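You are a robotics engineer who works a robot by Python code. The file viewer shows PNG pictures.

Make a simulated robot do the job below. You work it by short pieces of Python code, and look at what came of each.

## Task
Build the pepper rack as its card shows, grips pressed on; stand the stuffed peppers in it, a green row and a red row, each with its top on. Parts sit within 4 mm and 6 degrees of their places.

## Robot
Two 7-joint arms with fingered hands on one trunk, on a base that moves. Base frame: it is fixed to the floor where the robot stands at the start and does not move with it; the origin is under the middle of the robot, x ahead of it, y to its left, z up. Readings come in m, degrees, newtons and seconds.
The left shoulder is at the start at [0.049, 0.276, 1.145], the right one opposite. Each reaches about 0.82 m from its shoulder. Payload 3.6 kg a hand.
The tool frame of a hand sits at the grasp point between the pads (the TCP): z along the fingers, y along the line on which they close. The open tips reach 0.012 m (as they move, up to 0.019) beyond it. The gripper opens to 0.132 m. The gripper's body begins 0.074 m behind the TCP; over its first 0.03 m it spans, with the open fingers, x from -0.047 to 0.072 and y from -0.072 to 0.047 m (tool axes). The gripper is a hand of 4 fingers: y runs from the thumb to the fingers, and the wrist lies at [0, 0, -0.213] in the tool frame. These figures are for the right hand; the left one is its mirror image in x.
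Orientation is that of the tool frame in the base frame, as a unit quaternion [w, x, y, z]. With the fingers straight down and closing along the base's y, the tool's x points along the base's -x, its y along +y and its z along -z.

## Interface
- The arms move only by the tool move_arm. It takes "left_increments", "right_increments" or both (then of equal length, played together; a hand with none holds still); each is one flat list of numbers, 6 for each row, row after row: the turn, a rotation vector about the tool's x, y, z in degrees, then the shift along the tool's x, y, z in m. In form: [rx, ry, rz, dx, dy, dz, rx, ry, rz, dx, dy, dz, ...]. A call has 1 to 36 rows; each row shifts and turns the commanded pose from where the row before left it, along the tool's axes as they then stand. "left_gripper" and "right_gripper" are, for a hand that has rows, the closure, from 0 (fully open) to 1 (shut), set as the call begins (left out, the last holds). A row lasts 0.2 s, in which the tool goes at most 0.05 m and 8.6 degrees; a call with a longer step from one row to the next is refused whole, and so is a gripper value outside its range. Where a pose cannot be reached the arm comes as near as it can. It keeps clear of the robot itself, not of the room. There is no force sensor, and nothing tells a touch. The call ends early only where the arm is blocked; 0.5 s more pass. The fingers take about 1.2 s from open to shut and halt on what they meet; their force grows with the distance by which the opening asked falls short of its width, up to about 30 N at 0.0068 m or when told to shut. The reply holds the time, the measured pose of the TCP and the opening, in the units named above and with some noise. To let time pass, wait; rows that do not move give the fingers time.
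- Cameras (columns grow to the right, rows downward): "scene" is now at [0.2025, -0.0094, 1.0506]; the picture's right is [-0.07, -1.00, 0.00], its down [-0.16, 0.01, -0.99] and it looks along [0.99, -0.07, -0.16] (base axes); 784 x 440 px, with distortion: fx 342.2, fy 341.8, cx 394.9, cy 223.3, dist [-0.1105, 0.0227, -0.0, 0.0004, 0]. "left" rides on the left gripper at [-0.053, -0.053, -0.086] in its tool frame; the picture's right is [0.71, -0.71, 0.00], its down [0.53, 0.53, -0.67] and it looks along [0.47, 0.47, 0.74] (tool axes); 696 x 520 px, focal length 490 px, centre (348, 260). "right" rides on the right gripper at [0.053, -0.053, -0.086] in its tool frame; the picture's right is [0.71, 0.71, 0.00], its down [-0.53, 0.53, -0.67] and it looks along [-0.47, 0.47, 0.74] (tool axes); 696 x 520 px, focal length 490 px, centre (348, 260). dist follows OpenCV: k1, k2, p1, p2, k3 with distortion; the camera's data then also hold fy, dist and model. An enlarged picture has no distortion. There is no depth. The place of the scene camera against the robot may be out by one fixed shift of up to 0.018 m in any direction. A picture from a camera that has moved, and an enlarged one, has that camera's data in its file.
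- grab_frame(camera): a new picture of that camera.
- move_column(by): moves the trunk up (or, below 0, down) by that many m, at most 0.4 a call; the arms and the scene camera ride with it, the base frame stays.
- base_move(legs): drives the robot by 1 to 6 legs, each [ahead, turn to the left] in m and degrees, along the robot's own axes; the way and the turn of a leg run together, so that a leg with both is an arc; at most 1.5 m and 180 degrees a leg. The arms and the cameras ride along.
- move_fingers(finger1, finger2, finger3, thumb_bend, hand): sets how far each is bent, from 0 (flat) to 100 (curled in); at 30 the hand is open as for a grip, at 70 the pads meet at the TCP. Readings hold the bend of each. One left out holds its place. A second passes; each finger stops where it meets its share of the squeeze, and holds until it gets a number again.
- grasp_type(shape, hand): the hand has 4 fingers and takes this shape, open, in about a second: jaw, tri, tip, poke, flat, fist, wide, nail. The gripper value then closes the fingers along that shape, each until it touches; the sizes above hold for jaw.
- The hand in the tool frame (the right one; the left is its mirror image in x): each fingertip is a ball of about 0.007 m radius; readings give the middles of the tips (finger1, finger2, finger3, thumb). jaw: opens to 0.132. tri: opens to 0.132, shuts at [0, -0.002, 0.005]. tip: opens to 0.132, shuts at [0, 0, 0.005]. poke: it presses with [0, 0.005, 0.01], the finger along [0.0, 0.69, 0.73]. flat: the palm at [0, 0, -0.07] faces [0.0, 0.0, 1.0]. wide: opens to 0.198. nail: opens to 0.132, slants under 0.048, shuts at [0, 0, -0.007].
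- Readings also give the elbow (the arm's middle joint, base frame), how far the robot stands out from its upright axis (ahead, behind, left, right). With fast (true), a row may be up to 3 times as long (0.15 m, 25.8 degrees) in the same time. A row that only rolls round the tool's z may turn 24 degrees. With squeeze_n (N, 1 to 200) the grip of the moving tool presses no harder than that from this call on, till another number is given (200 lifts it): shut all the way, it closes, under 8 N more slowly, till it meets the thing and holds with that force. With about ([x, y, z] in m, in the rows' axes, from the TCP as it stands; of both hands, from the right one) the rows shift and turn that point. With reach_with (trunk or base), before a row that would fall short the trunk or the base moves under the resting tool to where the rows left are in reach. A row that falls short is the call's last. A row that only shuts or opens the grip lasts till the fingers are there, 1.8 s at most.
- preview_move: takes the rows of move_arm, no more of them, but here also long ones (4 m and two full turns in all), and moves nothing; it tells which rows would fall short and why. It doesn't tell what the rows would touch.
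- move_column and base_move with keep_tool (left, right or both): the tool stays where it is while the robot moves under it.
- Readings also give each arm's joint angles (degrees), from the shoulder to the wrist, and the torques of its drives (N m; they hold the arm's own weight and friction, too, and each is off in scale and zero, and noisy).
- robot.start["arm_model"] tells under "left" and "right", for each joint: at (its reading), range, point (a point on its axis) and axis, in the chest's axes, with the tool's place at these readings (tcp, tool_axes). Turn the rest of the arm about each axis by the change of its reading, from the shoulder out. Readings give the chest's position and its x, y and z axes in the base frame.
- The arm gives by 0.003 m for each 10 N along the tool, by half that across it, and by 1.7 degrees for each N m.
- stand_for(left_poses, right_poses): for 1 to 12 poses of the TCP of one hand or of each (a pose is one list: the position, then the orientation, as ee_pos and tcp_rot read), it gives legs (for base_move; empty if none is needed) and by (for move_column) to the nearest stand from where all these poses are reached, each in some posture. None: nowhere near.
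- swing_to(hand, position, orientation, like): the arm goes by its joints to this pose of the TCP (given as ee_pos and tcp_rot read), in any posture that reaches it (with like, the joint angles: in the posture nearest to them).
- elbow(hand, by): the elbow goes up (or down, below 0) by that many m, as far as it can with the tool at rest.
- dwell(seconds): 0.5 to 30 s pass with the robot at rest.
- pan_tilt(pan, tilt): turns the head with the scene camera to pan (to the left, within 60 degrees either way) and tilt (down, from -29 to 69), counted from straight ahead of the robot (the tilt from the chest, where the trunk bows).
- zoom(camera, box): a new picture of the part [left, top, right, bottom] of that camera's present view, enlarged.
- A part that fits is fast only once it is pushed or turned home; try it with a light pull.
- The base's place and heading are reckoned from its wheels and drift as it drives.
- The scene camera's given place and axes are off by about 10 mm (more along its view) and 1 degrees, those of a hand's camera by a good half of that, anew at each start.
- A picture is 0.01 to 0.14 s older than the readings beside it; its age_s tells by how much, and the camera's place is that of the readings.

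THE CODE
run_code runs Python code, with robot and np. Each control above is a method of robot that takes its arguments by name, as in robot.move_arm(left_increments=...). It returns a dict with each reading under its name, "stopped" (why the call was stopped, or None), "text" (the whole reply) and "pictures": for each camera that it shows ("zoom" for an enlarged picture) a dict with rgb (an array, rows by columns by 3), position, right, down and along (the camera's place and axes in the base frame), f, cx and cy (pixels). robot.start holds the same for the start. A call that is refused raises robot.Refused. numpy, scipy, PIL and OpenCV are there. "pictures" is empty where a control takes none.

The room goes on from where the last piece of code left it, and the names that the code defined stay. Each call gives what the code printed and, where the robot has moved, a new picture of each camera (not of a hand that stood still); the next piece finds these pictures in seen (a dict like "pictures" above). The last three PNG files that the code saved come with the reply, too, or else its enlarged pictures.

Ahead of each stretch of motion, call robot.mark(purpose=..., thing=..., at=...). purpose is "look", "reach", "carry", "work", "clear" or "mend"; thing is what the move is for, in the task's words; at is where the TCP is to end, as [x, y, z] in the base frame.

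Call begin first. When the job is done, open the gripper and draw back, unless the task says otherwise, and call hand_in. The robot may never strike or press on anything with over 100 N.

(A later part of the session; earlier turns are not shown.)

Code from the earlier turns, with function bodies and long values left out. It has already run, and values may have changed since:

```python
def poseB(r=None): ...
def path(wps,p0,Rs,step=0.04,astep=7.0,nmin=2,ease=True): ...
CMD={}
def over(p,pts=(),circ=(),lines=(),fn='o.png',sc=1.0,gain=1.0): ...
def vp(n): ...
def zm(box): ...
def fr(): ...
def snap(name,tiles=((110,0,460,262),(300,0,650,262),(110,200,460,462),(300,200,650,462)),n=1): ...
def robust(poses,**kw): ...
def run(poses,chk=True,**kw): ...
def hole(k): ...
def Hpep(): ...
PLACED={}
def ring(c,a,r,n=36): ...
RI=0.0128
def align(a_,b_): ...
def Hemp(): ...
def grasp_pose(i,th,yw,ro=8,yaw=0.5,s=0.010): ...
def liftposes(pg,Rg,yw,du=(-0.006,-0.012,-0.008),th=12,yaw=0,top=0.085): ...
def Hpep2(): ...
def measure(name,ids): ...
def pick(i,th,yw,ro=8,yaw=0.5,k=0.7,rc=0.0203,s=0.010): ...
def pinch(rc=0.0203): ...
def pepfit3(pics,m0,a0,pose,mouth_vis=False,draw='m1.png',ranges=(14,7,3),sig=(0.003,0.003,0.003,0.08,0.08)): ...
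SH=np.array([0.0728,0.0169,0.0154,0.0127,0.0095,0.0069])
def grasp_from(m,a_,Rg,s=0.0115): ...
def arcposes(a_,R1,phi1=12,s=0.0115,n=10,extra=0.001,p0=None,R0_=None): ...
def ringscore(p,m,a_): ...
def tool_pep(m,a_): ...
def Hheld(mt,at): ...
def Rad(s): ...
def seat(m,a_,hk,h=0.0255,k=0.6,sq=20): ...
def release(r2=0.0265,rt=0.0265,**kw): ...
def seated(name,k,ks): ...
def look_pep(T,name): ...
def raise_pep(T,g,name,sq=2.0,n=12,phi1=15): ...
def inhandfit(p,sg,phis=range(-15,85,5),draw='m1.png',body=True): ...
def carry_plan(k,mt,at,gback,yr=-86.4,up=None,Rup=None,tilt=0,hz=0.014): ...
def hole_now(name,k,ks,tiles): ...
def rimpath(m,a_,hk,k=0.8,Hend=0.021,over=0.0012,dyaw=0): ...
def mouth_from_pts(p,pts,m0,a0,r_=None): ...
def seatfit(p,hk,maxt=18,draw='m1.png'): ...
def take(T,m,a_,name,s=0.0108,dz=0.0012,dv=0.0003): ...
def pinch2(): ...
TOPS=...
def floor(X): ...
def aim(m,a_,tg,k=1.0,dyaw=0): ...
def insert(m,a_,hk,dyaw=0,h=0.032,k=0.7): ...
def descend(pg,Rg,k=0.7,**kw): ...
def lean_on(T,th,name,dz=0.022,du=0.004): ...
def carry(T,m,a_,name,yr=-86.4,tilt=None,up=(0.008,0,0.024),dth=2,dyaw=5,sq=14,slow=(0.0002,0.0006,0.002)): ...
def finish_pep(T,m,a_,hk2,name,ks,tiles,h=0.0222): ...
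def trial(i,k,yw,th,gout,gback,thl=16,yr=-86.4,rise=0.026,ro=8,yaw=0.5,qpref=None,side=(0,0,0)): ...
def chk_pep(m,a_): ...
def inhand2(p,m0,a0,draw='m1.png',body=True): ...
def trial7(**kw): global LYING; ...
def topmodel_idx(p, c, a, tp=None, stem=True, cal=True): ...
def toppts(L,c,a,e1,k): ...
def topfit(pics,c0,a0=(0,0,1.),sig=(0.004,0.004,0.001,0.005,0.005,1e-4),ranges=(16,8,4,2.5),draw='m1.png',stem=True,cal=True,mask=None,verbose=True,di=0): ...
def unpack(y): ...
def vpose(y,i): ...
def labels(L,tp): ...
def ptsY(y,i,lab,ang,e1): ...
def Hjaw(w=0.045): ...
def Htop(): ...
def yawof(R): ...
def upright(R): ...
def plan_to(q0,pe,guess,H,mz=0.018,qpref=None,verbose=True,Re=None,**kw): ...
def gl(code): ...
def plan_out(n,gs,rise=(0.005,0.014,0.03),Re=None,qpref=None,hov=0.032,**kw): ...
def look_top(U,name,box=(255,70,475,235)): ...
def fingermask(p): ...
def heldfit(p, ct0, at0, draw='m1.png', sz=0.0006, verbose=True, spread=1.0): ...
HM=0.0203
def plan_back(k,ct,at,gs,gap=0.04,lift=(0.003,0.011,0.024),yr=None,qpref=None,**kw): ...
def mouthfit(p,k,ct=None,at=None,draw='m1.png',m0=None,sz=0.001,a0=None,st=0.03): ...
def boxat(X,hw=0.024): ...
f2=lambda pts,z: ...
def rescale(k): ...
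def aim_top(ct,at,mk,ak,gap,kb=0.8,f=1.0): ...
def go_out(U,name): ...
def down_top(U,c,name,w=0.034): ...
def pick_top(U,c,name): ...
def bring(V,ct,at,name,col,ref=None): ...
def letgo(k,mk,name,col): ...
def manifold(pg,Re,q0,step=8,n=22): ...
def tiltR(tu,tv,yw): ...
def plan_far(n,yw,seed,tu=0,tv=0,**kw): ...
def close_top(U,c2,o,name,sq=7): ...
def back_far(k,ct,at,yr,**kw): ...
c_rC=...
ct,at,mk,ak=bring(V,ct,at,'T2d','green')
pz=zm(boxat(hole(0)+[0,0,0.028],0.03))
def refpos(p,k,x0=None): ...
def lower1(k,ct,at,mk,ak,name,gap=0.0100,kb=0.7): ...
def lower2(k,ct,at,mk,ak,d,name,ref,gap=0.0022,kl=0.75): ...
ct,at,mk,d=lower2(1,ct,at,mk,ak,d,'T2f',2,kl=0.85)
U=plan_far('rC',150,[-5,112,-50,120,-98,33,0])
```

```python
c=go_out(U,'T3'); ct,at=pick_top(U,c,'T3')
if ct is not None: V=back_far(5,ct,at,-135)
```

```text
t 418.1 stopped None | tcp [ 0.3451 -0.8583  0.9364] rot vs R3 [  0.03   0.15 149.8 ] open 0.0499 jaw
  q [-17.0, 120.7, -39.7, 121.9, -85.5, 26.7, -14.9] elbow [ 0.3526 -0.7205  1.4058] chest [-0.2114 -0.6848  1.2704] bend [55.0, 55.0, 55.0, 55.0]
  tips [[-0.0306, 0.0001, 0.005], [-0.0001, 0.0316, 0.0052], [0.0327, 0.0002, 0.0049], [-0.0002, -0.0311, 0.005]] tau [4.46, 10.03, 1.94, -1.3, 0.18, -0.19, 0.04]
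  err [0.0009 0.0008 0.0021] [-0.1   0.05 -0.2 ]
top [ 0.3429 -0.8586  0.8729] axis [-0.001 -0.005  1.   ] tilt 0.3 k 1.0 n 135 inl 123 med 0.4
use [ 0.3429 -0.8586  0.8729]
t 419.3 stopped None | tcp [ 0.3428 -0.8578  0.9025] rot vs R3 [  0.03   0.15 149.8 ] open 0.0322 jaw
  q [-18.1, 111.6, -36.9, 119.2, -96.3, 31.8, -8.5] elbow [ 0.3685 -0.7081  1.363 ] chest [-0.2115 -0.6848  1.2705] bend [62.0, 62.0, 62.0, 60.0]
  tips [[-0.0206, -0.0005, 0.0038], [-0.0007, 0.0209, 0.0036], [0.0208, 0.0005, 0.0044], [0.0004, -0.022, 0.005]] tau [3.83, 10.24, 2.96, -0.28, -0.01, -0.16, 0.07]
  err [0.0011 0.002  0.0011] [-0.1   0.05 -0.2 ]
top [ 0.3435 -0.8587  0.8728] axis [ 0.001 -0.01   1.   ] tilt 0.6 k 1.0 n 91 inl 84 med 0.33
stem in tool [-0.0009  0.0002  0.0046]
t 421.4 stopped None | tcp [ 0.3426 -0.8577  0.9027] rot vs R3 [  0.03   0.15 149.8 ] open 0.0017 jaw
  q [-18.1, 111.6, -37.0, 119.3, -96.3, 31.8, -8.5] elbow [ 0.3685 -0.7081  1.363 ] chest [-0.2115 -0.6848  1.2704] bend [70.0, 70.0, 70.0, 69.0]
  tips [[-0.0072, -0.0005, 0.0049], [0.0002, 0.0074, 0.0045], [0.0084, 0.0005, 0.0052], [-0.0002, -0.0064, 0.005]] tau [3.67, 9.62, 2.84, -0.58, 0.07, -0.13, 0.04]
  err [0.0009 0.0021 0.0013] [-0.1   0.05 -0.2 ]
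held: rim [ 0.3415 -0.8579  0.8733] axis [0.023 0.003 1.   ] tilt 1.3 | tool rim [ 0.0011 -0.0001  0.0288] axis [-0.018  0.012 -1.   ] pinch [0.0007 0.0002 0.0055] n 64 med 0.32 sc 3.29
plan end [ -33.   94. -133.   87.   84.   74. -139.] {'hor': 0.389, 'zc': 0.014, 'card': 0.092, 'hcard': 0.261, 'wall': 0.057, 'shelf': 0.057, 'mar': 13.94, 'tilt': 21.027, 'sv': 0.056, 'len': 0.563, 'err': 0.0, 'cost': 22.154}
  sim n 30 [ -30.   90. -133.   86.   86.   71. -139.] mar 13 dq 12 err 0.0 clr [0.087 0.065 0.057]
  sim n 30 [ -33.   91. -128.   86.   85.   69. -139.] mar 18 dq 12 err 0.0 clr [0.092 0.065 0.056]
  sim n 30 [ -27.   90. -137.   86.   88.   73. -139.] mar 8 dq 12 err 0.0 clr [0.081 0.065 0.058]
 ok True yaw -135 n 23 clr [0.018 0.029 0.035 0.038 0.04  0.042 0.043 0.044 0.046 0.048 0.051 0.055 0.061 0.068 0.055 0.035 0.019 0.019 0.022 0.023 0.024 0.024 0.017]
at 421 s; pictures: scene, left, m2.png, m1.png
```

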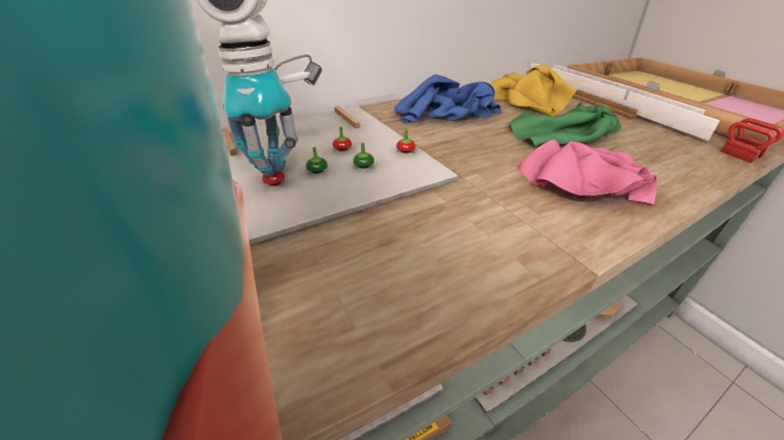

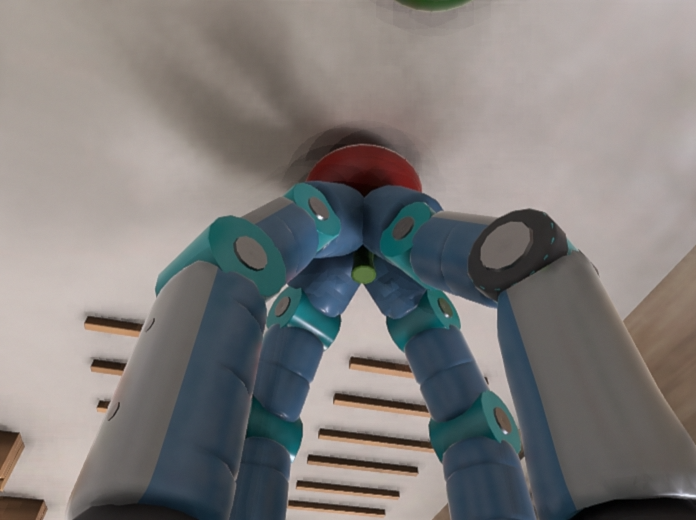

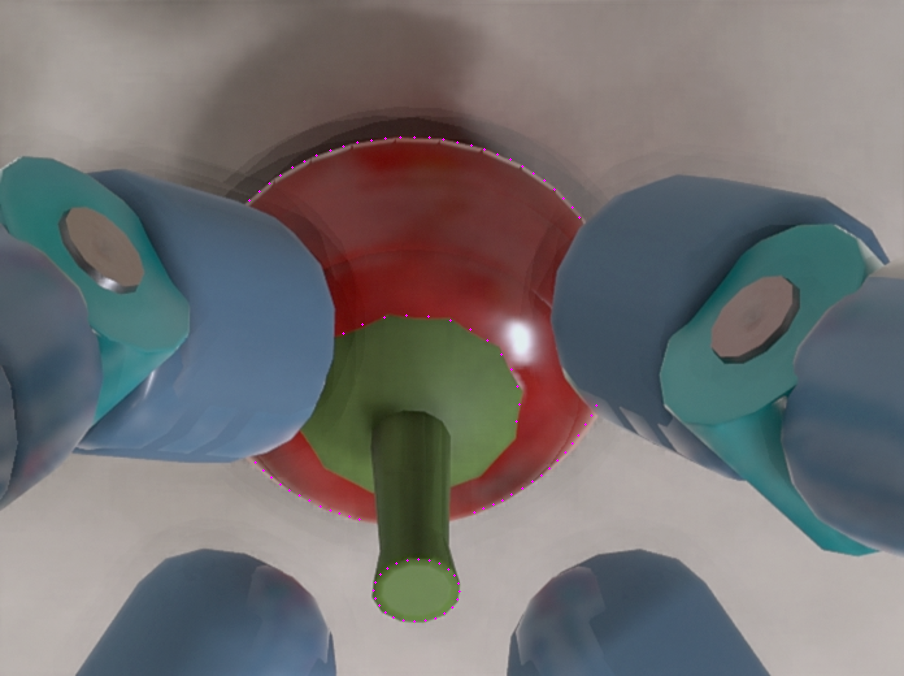

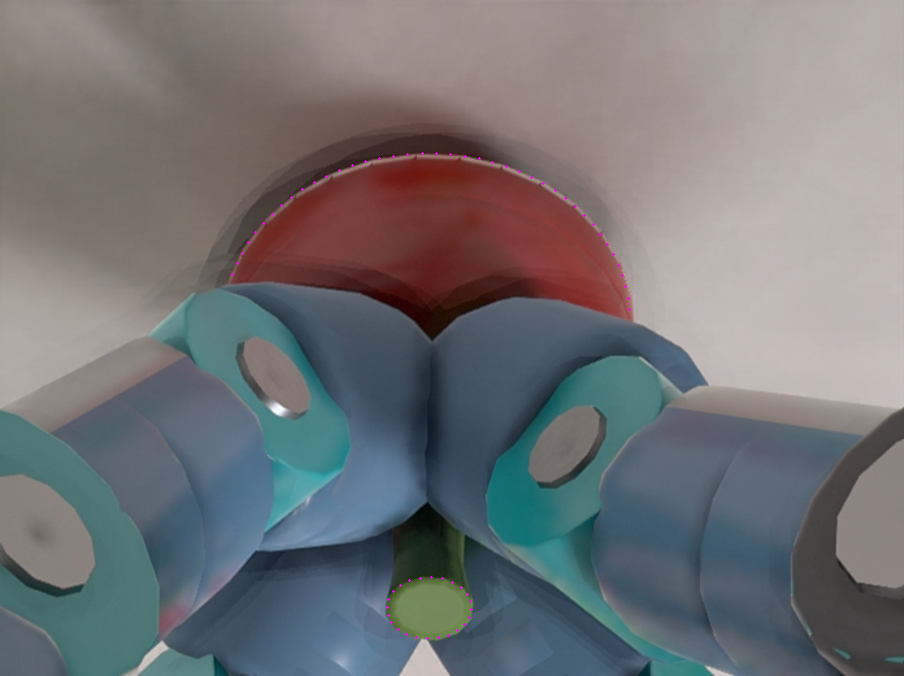

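```python
ct,at,mk,ak=bring(V,ct,at,'T3d','red')
assert np.hypot(*(mk-hole(5))[:2])<0.004
ct,at,mk,d=lower1(5,ct,at,mk,ak,'T3e',kb=0.85)
```

```text
t 427.2 stopped None | tcp [ 0.3865 -0.3227  1.0187] rot vs R3 [   1.35    1.52 -135.23] open 0.0019 jaw
  q [-39.6, 94.7, -124.7, 86.6, 81.8, 72.1, -138.7] elbow [ 0.3701 -0.6074  1.3084] chest [-0.2118 -0.6837  1.2724] bend [70.0, 70.0, 70.0, 69.0]
  tips [[-0.0072, -0.0005, 0.0049], [0.0002, 0.0074, 0.0045], [0.0069, -0.0006, 0.0048], [-0.0002, -0.0064, 0.005]] tau [-6.75, 10.91, -5.55, -1.04, 0.04, -0.2, 0.1]
  err [0.0017 0.0024 0.0004] [ 0.26 -0.27 -0.24]
held: rim [ 0.386 -0.324  0.99 ] axis [0.017 0.025 1.   ] tilt 1.7 | tool rim [ 0.0011 -0.0012  0.0288] axis [-0.055  0.018 -0.998] pinch [-0.0001 -0.0008  0.0055] n 65 med 0.42 sc 3.71
mouth 5 [ 0.3832 -0.326   0.955 ] vs [-0.001  -0.0006  0.0198] axis [ 0.01  -0.018 -1.   ] tilt 1.2 n 64 med 0.18 sd [0.0002 0.     0.0004 0.0186 0.0111]
t 428.4 stopped None | tcp [ 0.381  -0.3248  0.9958] rot vs R3 [   2.72    1.7  -135.06] open 0.0019 jaw
  q [-38.0, 93.9, -123.3, 88.4, 84.1, 68.2, -141.0] elbow [ 0.3713 -0.6086  1.3056] chest [-0.2117 -0.6835  1.2724] bend [70.0, 70.0, 70.0, 69.0]
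  tips [[-0.0072, -0.0005, 0.0049], [0.0002, 0.0074, 0.0045], [0.0069, -0.0006, 0.0048], [-0.0002, -0.0064, 0.005]] tau [-6.85, 10.43, -5.33, -1.29, 0.16, -0.18, 0.03]
  err [-0.0004  0.0024  0.0024] [-0.11  0.06 -0.11]
held: rim [ 0.3819 -0.3244  0.9667] axis [-0.003  0.014  1.   ] tilt 0.8 | tool rim [ 0.0007 -0.0007  0.0288] axis [-0.051  0.019 -0.999] pinch [-0.0004 -0.0003  0.0055] n 65 med 0.38 sc 3.13
mouth 5 [ 0.3834 -0.3248  0.9551] vs [-0.0008  0.0006  0.0199] axis [ 0.011 -0.018 -1.   ] tilt 1.2 n 47 med 0.26 sd [0.0002 0.     0.0004 0.0058 0.0047]
rim-mouth [-0.0015  0.0004  0.0116]
at 428 s; pictures: scene, left, m1.png, m2.png
```

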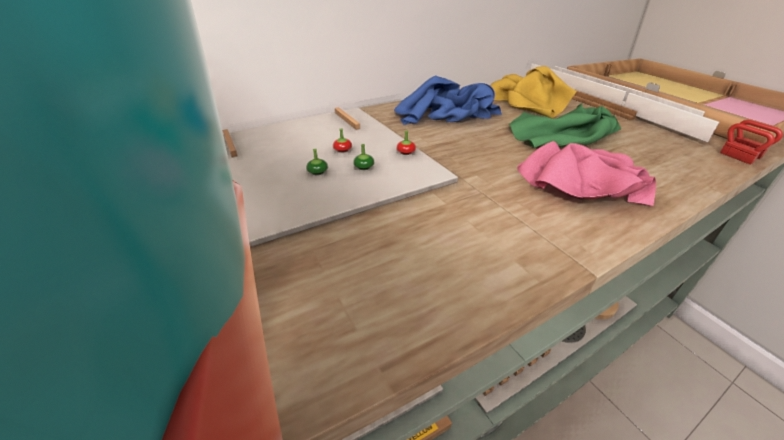

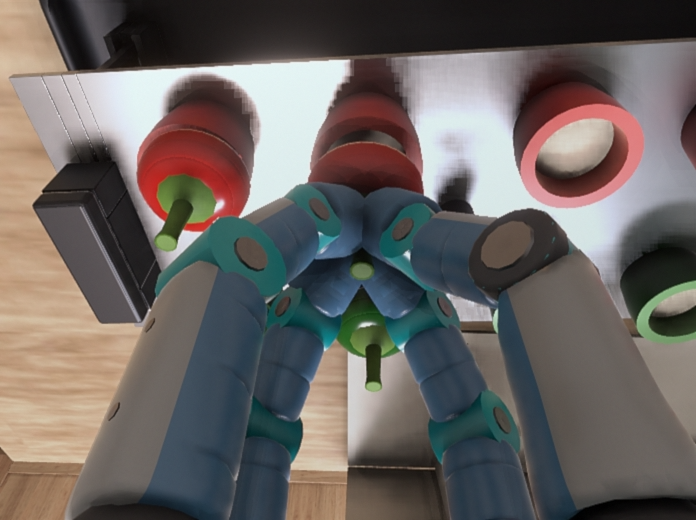

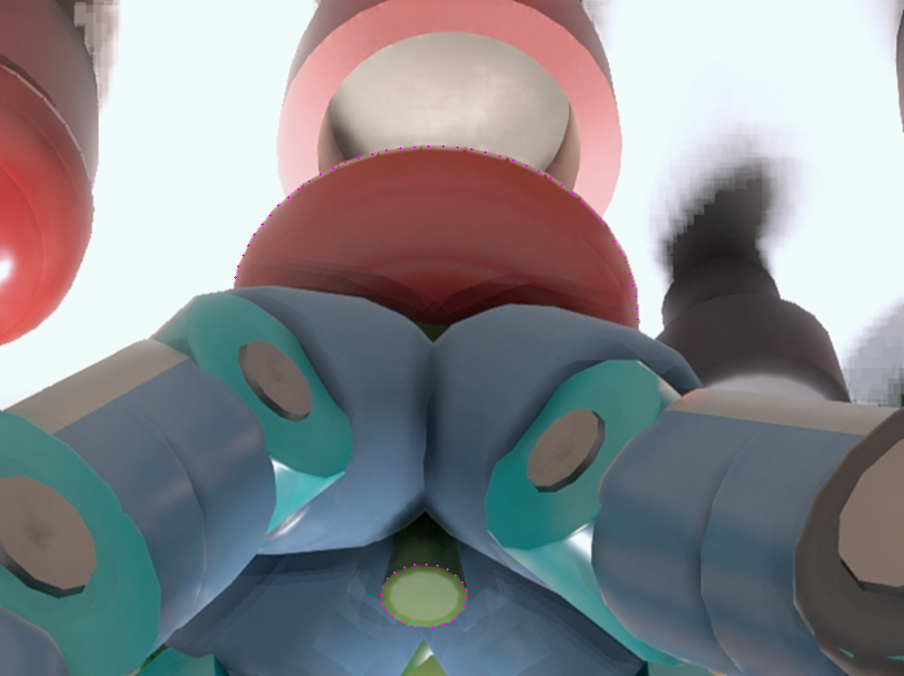

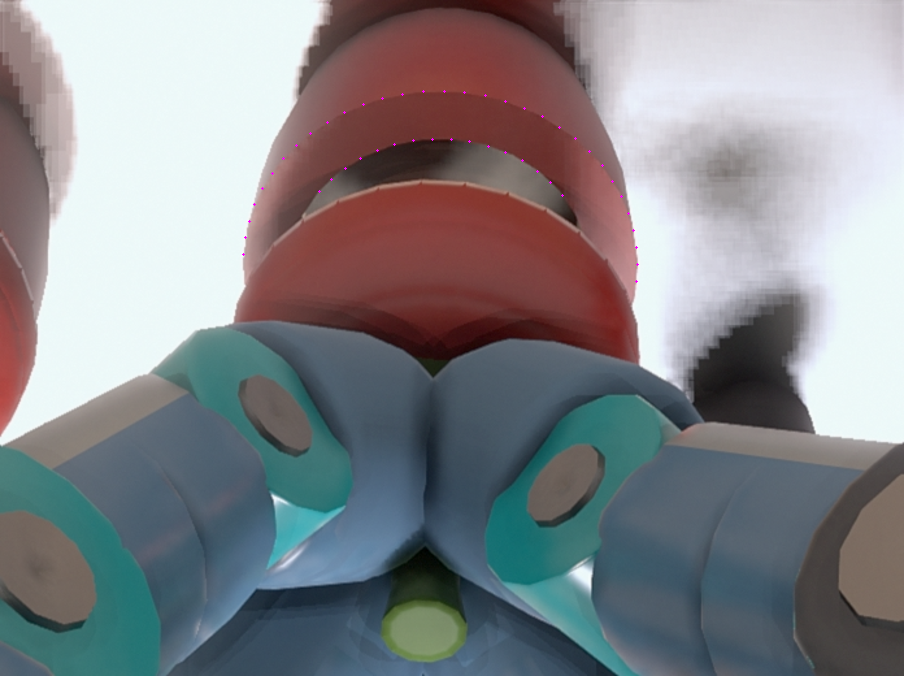

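```python
ct,at,mk,d=lower2(5,ct,at,mk,ak,d,'T3f',6,gap=0.0028,kl=0.65)
if np.hypot(*d[:2])<0.0015 and d[2]<0.0036: c4,a4=letgo(5,mk,'T3h','red')
```

```text
t 429.7 stopped None | tcp [ 0.3812 -0.3266  0.9868] rot vs R3 [   2.72    1.7  -135.06] open 0.0007 jaw
  q [-37.5, 93.2, -122.8, 88.1, 84.6, 67.2, -141.1] elbow [ 0.3726 -0.6049  1.3001] chest [-0.2119 -0.6835  1.2724] bend [69.0, 69.0, 69.0, 69.0]
  tips [[-0.0071, -0.0004, 0.0061], [-0.0004, 0.0078, 0.0058], [0.0081, -0.0003, 0.0064], [-0.0002, -0.0064, 0.005]] tau [-7.47, 10.67, -5.23, -1.2, 0.17, -0.09, 0.05]
  err [-0.0011  0.0008  0.0022] [-0.11  0.06 -0.11]
held: rim [ 0.3824 -0.3266  0.9577] axis [-0.003  0.015  1.   ] tilt 0.9 | tool rim [ 0.0007 -0.0014  0.0288] axis [-0.052  0.02  -0.998] pinch [-0.0005 -0.0009  0.0055] n 67 med 0.26 sc 3.77
frame shift [ 0.0005 -0.0013  0.0003]
rim-mouth [-0.0015 -0.0005  0.0024]
at 430 s; pictures: scene, left, m1.png
```

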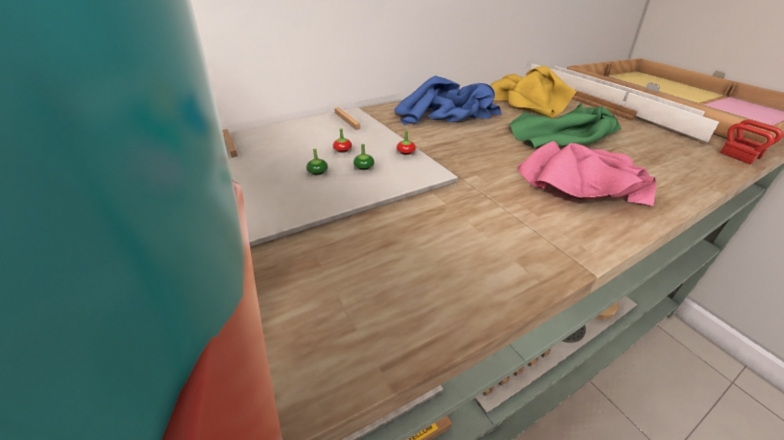

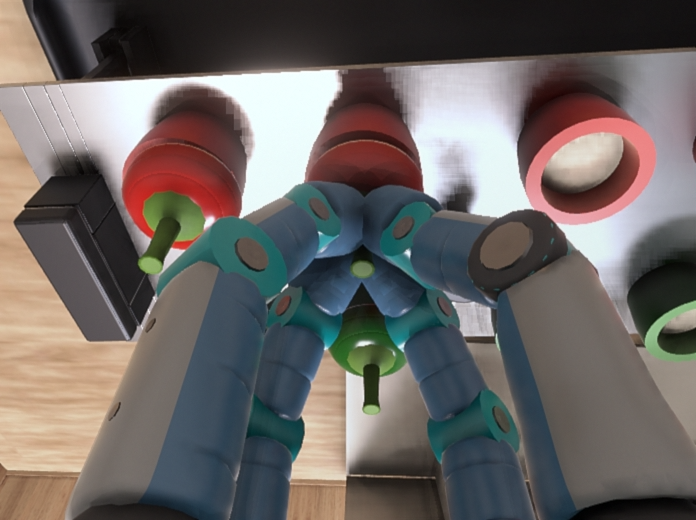

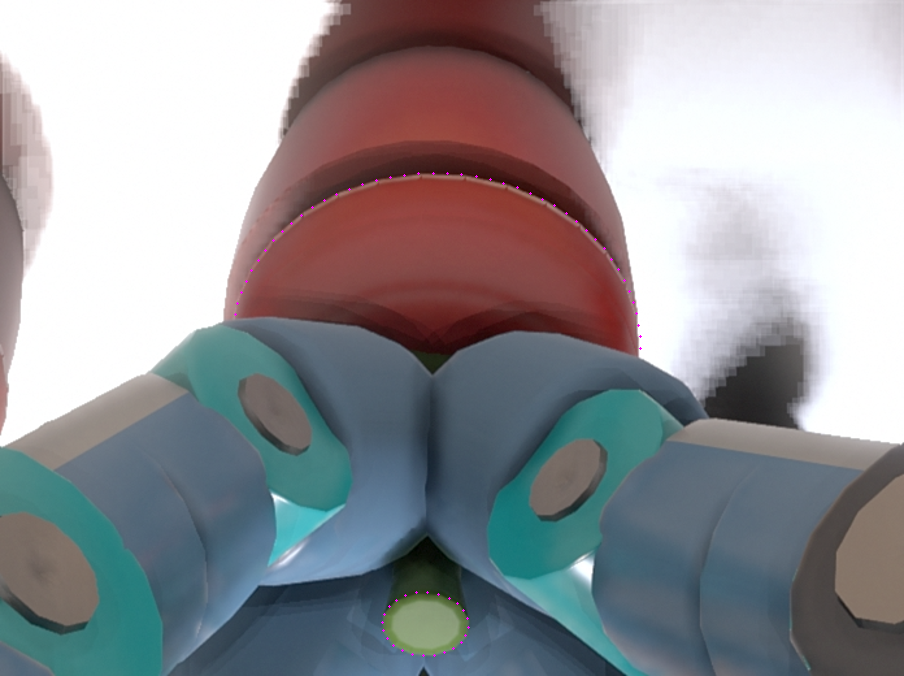

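```python
def trim(k,ct,at,mk,dv_,name,ref):
    r0=refpos(fr(),ref); run([(CMD['p']+0.5*np.array(dv_),CMD['R']),(CMD['p']+dv_,CMD['R'])])
    v=snap(name,tiles=((240,90,500,284),)); ct,at=heldfit(v['tiles'][0],ct,at); r1=refpos(v['full'],ref,r0); mk=mk+(r1-r0); d=CMD['est']+poseB()[1]@ct-mk; print('rim-mouth',d.round(4)); return ct,at,mk,d
ct,at,mk,d=trim(5,ct,at,mk,[0.0014,0.0002,0],'T3g',6)
```

```text
t 430.6 stopped None | tcp [ 0.382  -0.3251  0.9858] rot vs R3 [   2.58    1.73 -135.06] open 0.0013 jaw
  q [-37.5, 93.1, -122.7, 87.6, 84.5, 67.1, -140.7] elbow [ 0.3726 -0.6049  1.3001] chest [-0.2119 -0.6836  1.2724] bend [69.0, 69.0, 70.0, 69.0]
  tips [[-0.0071, -0.0004, 0.0061], [-0.0004, 0.0078, 0.0058], [0.008, 0.0001, 0.005], [0.0004, -0.0082, 0.005]] tau [-7.3, 10.33, -5.34, -1.02, 0.15, -0.14, 0.05]
  err [-0.0017  0.0021  0.0012] [-0.13  0.18 -0.11]
held: rim [ 0.3833 -0.3258  0.9569] axis [0.012 0.02  1.   ] tilt 1.3 | tool rim [ 0.0009 -0.0013  0.0289] axis [-0.064  0.014 -0.998] pinch [-0.0006 -0.001   0.0055] n 66 med 0.24 sc 3.85
rim-mouth [ 0.0001 -0.0003  0.0019]
at 431 s; pictures: scene, m1.png
```

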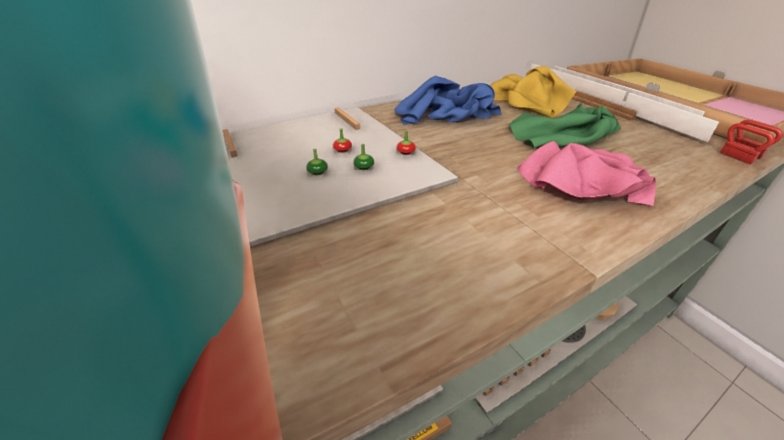

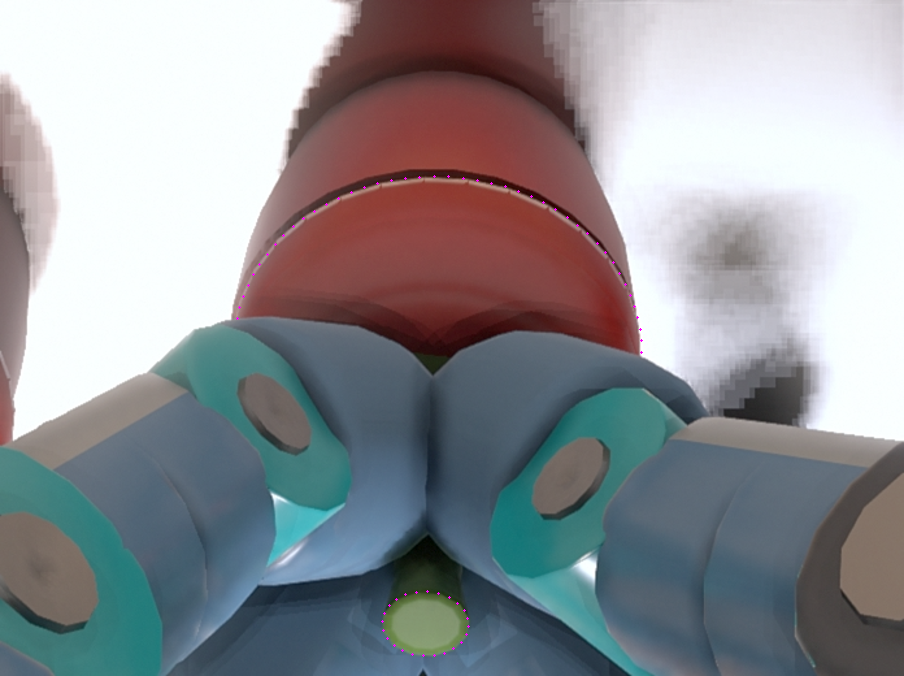

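```python
c4,a4=letgo(5,mk,'T3h','red')
U=plan_far('gB',150,[-8,103,-32,114,-97,50,0])
```

```text
t 432.0 stopped None | tcp [ 0.3819 -0.3251  0.9858] rot vs R3 [   2.58    1.73 -135.06] open 0.0493 jaw
  q [-37.5, 93.1, -122.7, 87.7, 84.5, 67.1, -140.7] elbow [ 0.3726 -0.6049  1.3001] chest [-0.2118 -0.6837  1.2724] bend [55.0, 55.0, 55.0, 55.0]
  tips [[-0.0311, 0.0001, 0.0049], [0.0004, 0.032, 0.0049], [0.031, -0.0002, 0.0048], [0.0001, -0.0313, 0.0051]] tau [-7.11, 10.65, -5.06, -1.07, 0.11, -0.13, 0.08]
  err [-0.0018  0.0021  0.0012] [-0.13  0.18 -0.11]
top [ 0.382  -0.3255  0.9551] axis [0.007 0.02  1.   ] tilt 1.2 k 1.0 n 127 inl 111 med 0.48
rim-mouth [-0.0013 -0.0001  0.0001]
qe [ -8. 105. -31. 114. -91.  49. -13.]
plan end [ -8. 105. -31. 114. -91.  49. -13.] {'hor': 0.349, 'zc': 0.011, 'card': 0.095, 'hcard': 0.217, 'wall': 0.053, 'shelf': 0.068, 'mar': 23.537, 'tilt': 22.479, 'sv': 0.072, 'len': 0.63, 'err': 0.0, 'cost': 25.398}
  sim n 29 [ -6.  98. -34. 111. -97.  50. -12.] mar 23 dq 13 err 0.0 clr [0.088 0.052 0.067]
  sim n 29 [ -7.  97. -32. 110. -98.  51. -12.] mar 25 dq 13 err 0.0 clr [0.091 0.052 0.067]
  sim n 29 [ -5.  99. -35. 111. -96.  50. -12.] mar 19 dq 13 err 0.0 clr [0.086 0.052 0.068]
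 ok True yaw 150.0 n 22 clr [0.013 0.024 0.057 0.054 0.041 0.03  0.056 0.078 0.067 0.062 0.059 0.048 0.048 0.048 0.047 0.048 0.049 0.052 0.054 0.031 0.016 0.015]
at 432 s; pictures: scene, left, m1.png
```

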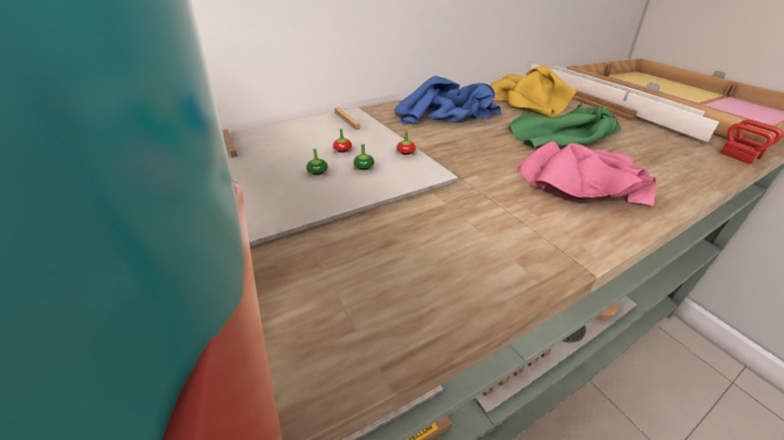

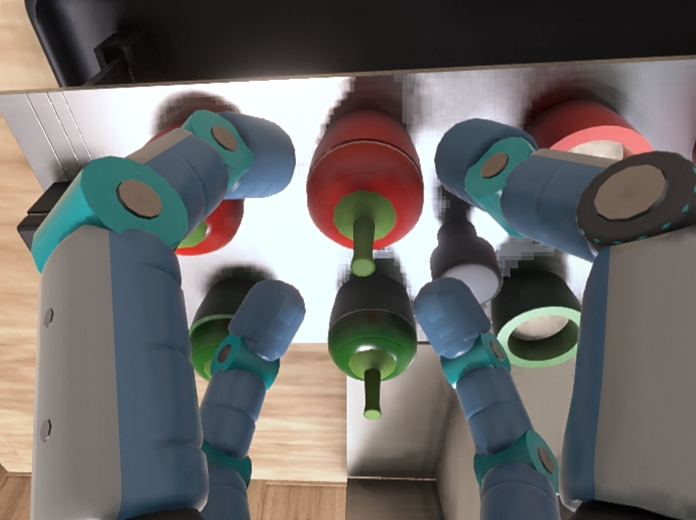

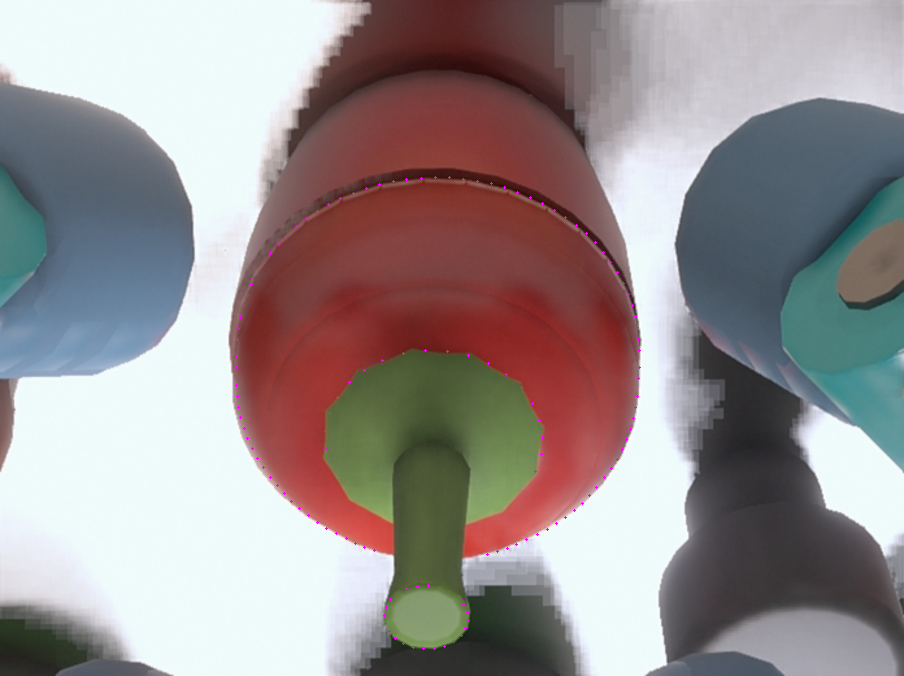

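```python
HP=0.0232
c=go_out(U,'T4'); ct,at=pick_top(U,c,'T4')
if ct is not None: V=back_far(2,ct,at,-135)
```

```text
t 437.7 stopped None | tcp [ 0.343  -0.922   0.9371] rot vs R3 [ -0.27   0.21 150.15] open 0.0493 jaw
  q [-13.4, 106.0, -25.7, 114.0, -89.8, 48.0, -13.1] elbow [ 0.3775 -0.7066  1.3424] chest [-0.2118 -0.684   1.2724] bend [55.0, 55.0, 55.0, 55.0]
  tips [[-0.0311, 0.0001, 0.0049], [0.0004, 0.032, 0.0049], [0.031, -0.0002, 0.0048], [0.0003, -0.0323, 0.0046]] tau [4.05, 10.89, 3.89, -0.9, 0.16, -0.23, 0.03]
  err [-0.001   0.      0.0028] [-0.2  -0.16  0.15]
top [ 0.345  -0.9246  0.873 ] axis [-0.001 -0.     1.   ] tilt 0.0 k 1.0 n 136 inl 120 med 0.56
use [ 0.3449 -0.9246  0.8729]
t 439.0 stopped None | tcp [ 0.3451 -0.923   0.901 ] rot vs R3 [ -0.12   0.18 150.15] open 0.0343 jaw
  q [-10.4, 97.0, -27.7, 110.3, -97.1, 51.9, -12.6] elbow [ 0.3842 -0.6999  1.2952] chest [-0.2119 -0.6841  1.2724] bend [60.0, 60.0, 60.0, 59.0]
  tips [[-0.0231, 0.0002, 0.0045], [0.0004, 0.0227, 0.0044], [0.0229, -0.0005, 0.0053], [-0.0001, -0.024, 0.0052]] tau [4.19, 11.48, 4.62, -0.05, 0.07, -0.18, 0.11]
  err [0.0003 0.0022 0.001 ] [-0.15 -0.05  0.15]
top [ 0.345  -0.9239  0.8724] axis [ 0.    -0.001  1.   ] tilt 0.1 k 1.0 n 104 inl 89 med 0.53
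stem in tool [-0.0001 -0.0004  0.0049]
t 441.1 stopped None | tcp [ 0.3457 -0.9241  0.9021] rot vs R3 [ -0.27   0.21 150.15] open 0.0016 jaw
  q [-10.5, 97.2, -27.6, 110.6, -97.0, 51.8, -12.5] elbow [ 0.3846 -0.6984  1.2943] chest [-0.2121 -0.684   1.2724] bend [69.0, 70.0, 69.0, 69.0]
  tips [[-0.0071, -0.0005, 0.0063], [0.0003, 0.006, 0.0049], [0.0082, 0.0001, 0.006], [-0.0006, -0.0079, 0.0049]] tau [3.97, 9.84, 3.55, -0.12, 0.15, -0.13, 0.07]
  err [0.0009 0.0011 0.0021] [-0.2  -0.16  0.15]
held: rim [ 0.3445 -0.9239  0.8728] axis [ 0.003 -0.015  1.   ] tilt 0.9 | tool rim [ 0.0014 -0.0001  0.0289] axis [-0.014 -0.013 -1.   ] pinch [ 0.001  -0.0004  0.0055] n 65 med 0.35 sc 3.3
plan end [ -26.  105. -132.  111.   84.   65. -154.] {'hor': 0.334, 'zc': 0.012, 'card': 0.092, 'hcard': 0.207, 'wall': 0.089, 'shelf': 0.048, 'mar': 14.687, 'tilt': 22.717, 'sv': 0.062, 'len': 0.566, 'err': 0.0, 'cost': 23.169}
  sim n 29 [ -24.  101. -130.  110.   88.   63. -155.] mar 15 dq 13 err 0.0001 clr [0.086 0.08  0.048]
  sim n 29 [ -30.  101. -124.  110.   88.   61. -156.] mar 16 dq 14 err 0.0001 clr [0.088 0.08  0.048]
  sim n 29 [ -19.  101. -138.  110.   88.   64. -155.] mar 8 dq 13 err 0.0 clr [0.084 0.08  0.048]
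 ok True yaw -135 n 22 clr [0.016 0.025 0.032 0.035 0.035 0.035 0.037 0.039 0.043 0.047 0.052 0.057 0.063 0.069 0.075 0.078 0.049 0.018 0.023 0.027 0.025 0.025]
at 441 s; pictures: scene, left, m2.png, m1.png
```

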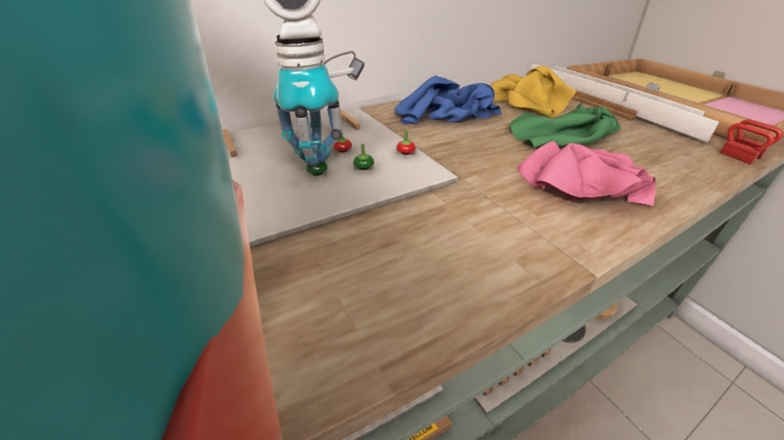

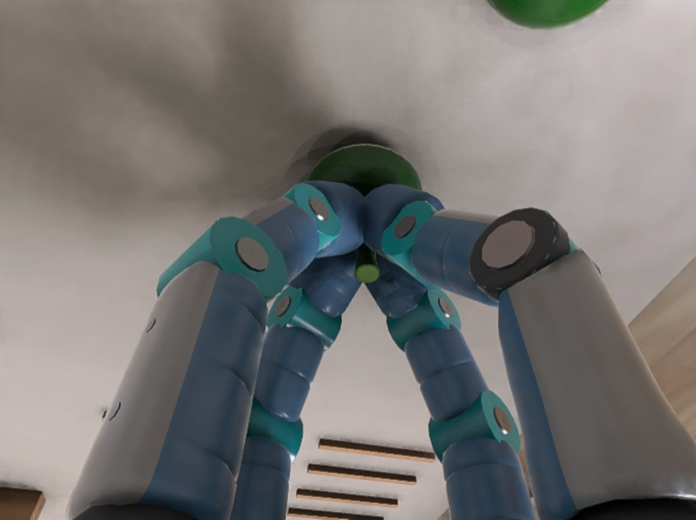

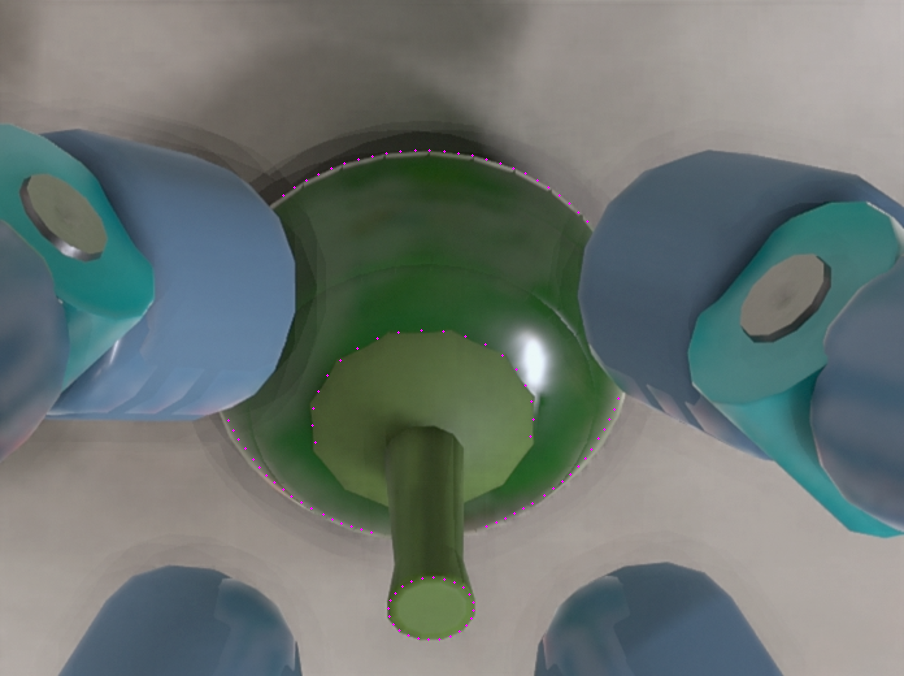

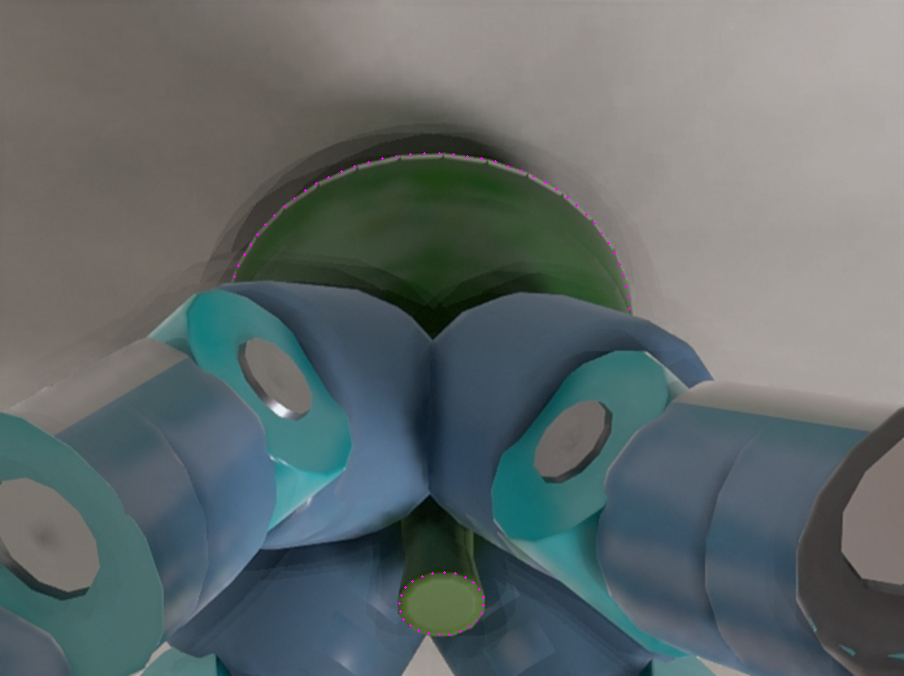

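```python
heldfit0=heldfit
def heldfit(p,ct0,at0,draw='m1.png',**kw):
    ct,at=heldfit0(p,ct0,at0,draw=None,verbose=False); pin=ct+at*(ct[2]-0.0055)/abs(at[2]); dz=0.6*(0.0004-pin[0]-pin[1])/0.93
    return heldfit0(p,ct+np.array([0.47,0.47,1])*dz,at,draw=draw,spread=0.4)
ct,at,mk,ak=bring(V,ct,at,'T4d','green')
assert np.hypot(*(mk-hole(2))[:2])<0.004
ct,at,mk,d=lower1(2,ct,at,mk+[0.0008,0,0],ak,'T4e',kb=0.9)
```

```text
t 446.7 stopped None | tcp [ 0.3223 -0.389   1.0195] rot vs R3 [   1.26   -0.4  -134.82] open 0.002 jaw
  q [-32.2, 105.4, -126.7, 110.7, 82.9, 65.4, -153.5] elbow [ 0.3688 -0.6457  1.3504] chest [-0.2116 -0.6837  1.2725] bend [70.0, 70.0, 70.0, 69.0]
  tips [[-0.0062, 0.0, 0.0047], [0.0003, 0.006, 0.0049], [0.0077, 0.0002, 0.0052], [0.0001, -0.0069, 0.0045]] tau [-4.81, 10.49, -5.19, -1.09, 0.03, -0.18, 0.09]
  err [-0.0004  0.0014  0.0011] [0.02 0.06 0.17]
held: rim [ 0.3225 -0.391   0.9905] axis [-0.004  0.043  0.999] tilt 2.5 | tool rim [ 0.0019 -0.0009  0.0285] axis [-0.042  0.022 -0.999] pinch [ 0.0009 -0.0004  0.0055] n 66 med 0.32 sc 3.32
mouth 2 [ 0.3223 -0.3927  0.9548] vs [-0.0001 -0.0013  0.0196] axis [-0.001 -0.002 -1.   ] tilt 0.1 n 73 med 0.17 sd [0.0002 0.     0.0003 0.0151 0.0091]
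t 448.2 stopped None | tcp [ 0.323  -0.3919  0.9941] rot vs R3 [   2.52    2.18 -134.8 ] open 0.002 jaw
  q [-29.6, 105.0, -124.5, 111.7, 86.3, 58.9, -154.9] elbow [ 0.3735 -0.6502  1.3448] chest [-0.2118 -0.6838  1.2725] bend [70.0, 70.0, 70.0, 69.0]
  tips [[-0.0055, 0.0001, 0.0053], [0.0003, 0.006, 0.0049], [0.0077, 0.0002, 0.0052], [0.0001, -0.0069, 0.0045]] tau [-4.96, 10.0, -4.75, -0.94, 0.15, -0.09, 0.02]
  err [-0.0005  0.0013  0.0013] [-0.18 -0.32  0.19]
held: rim [ 0.323  -0.3927  0.9653] axis [-0.011  0.005  1.   ] tilt 0.7 | tool rim [ 0.0017 -0.001   0.0285] axis [-0.039  0.026 -0.999] pinch [ 0.0008 -0.0004  0.0055] n 58 med 0.25 sc 3.16
mouth 2 [ 0.3259 -0.3935  0.9518] vs [ 0.0035 -0.0021  0.0166] axis [-0.001 -0.001 -1.   ] tilt 0.1 n 22 med 0.44 sd [0.0004 0.0001 0.0009 0.005  0.0052]
rim-mouth [-0.003   0.0007  0.0135]
at 448 s; pictures: scene, left, m1.png, m2.png
```

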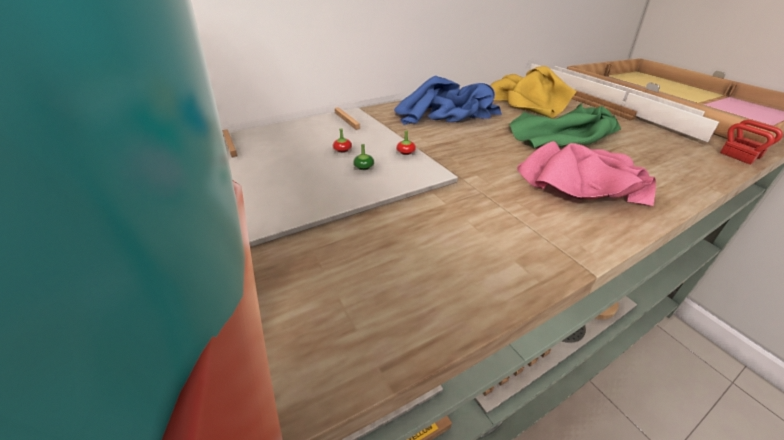

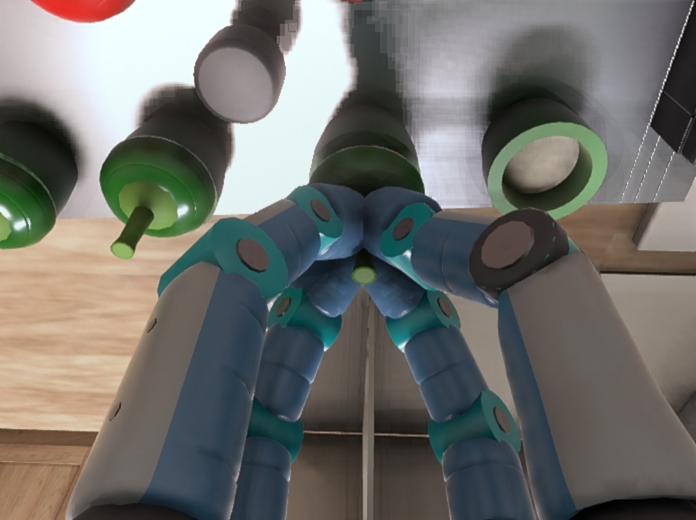

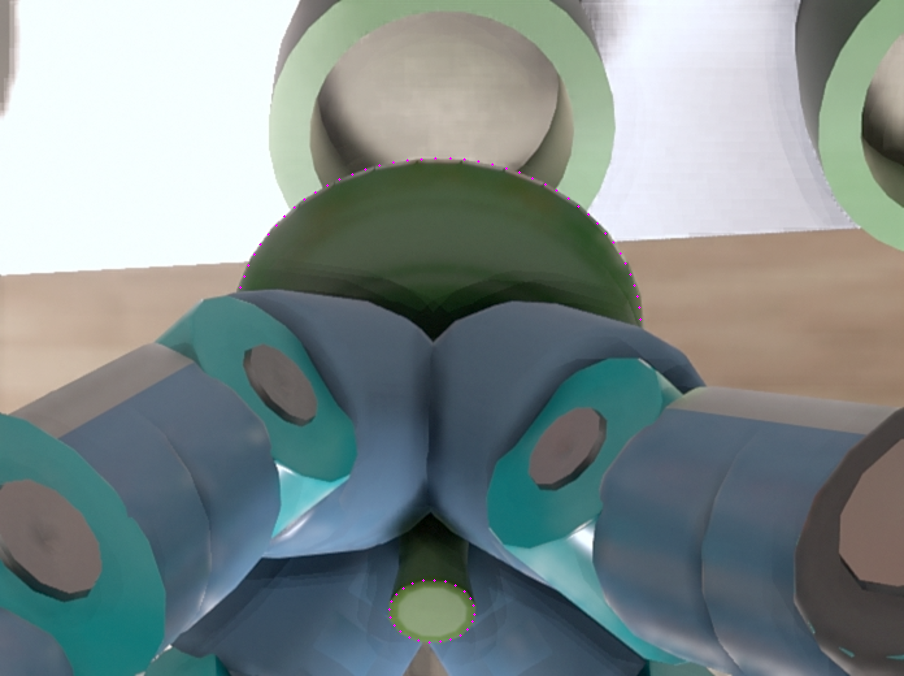

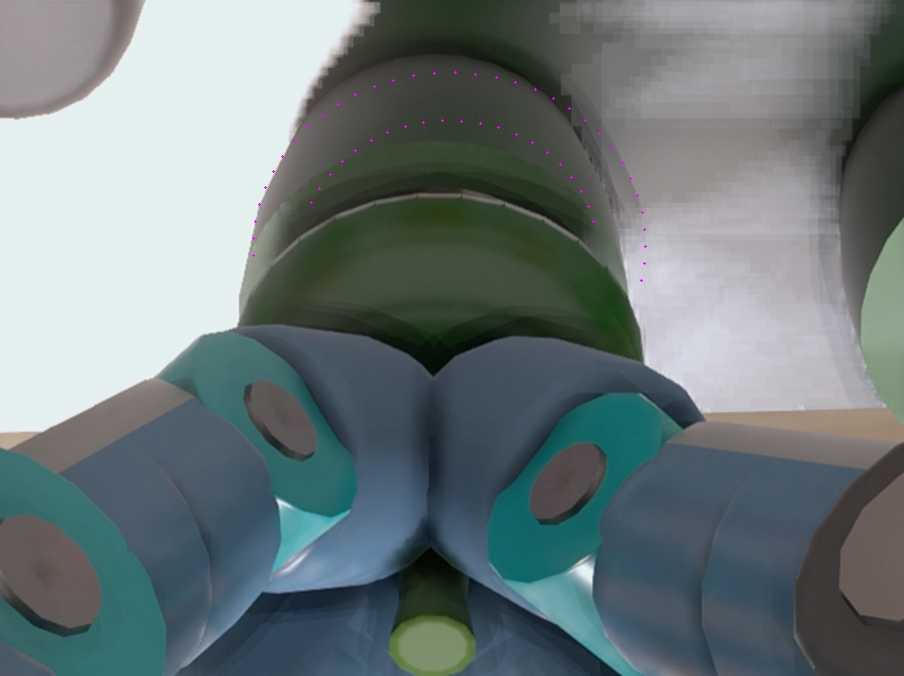

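```python
r0=refpos(vp('T4d')[0],3); r1=refpos(vp('T4e')[0],3,r0); mk=np.array([0.3223,-0.3927,0.9548])+(r1-r0); print(r1-r0,mk); fr(); d=CMD['est']+poseB()[1]@ct-mk; print(d)
X,_=ring(mk,ak,SH[1],64); X2,_=ring(mk,ak,RI,64); over(vp('T4e')[1],lines=[X,X2],fn='m1.png',sc=1.4,gain=1.6)
def lower1(k,ct,at,mk,ak,name,ref,gap=0.0100,kb=0.9,du=0.0004):
    r0=refpos(fr(),ref); pt,Rt=aim_top(ct,at,mk+[du,0,0],ak,gap,kb=kb); up=np.array([0,0,1.])
    ps=path([(pt+0.006*up,Rt)],CMD['p'],CMD['R'],0.008,2.5,ease=False)+[(pt+0.003*up,Rt),(pt,Rt)]; assert robust(ps,verbose=False); run(ps)
    v=snap(name,tiles=((240,90,500,284),)); ct,at=heldfit(v['tiles'][0],ct,at,draw=None); r1=refpos(v['full'],ref,r0); mk=mk+(r1-r0); print('frame shift',(r1-r0).round(4))
    over(v['tiles'][0],lines=[ring(mk,ak,SH[1],64)[0],ring(mk,ak,RI,64)[0]],fn='m2.png',sc=1.4,gain=1.3)
    d=CMD['est']+poseB()[1]@ct-mk; print('rim-mouth',d.round(4)); return ct,at,mk,d
```

```text
[-0.0008  0.0003  0.0001] [ 0.3215 -0.3924  0.9549]
[ 0.0015 -0.0003  0.0104]
at 448 s; pictures: m1.png
```

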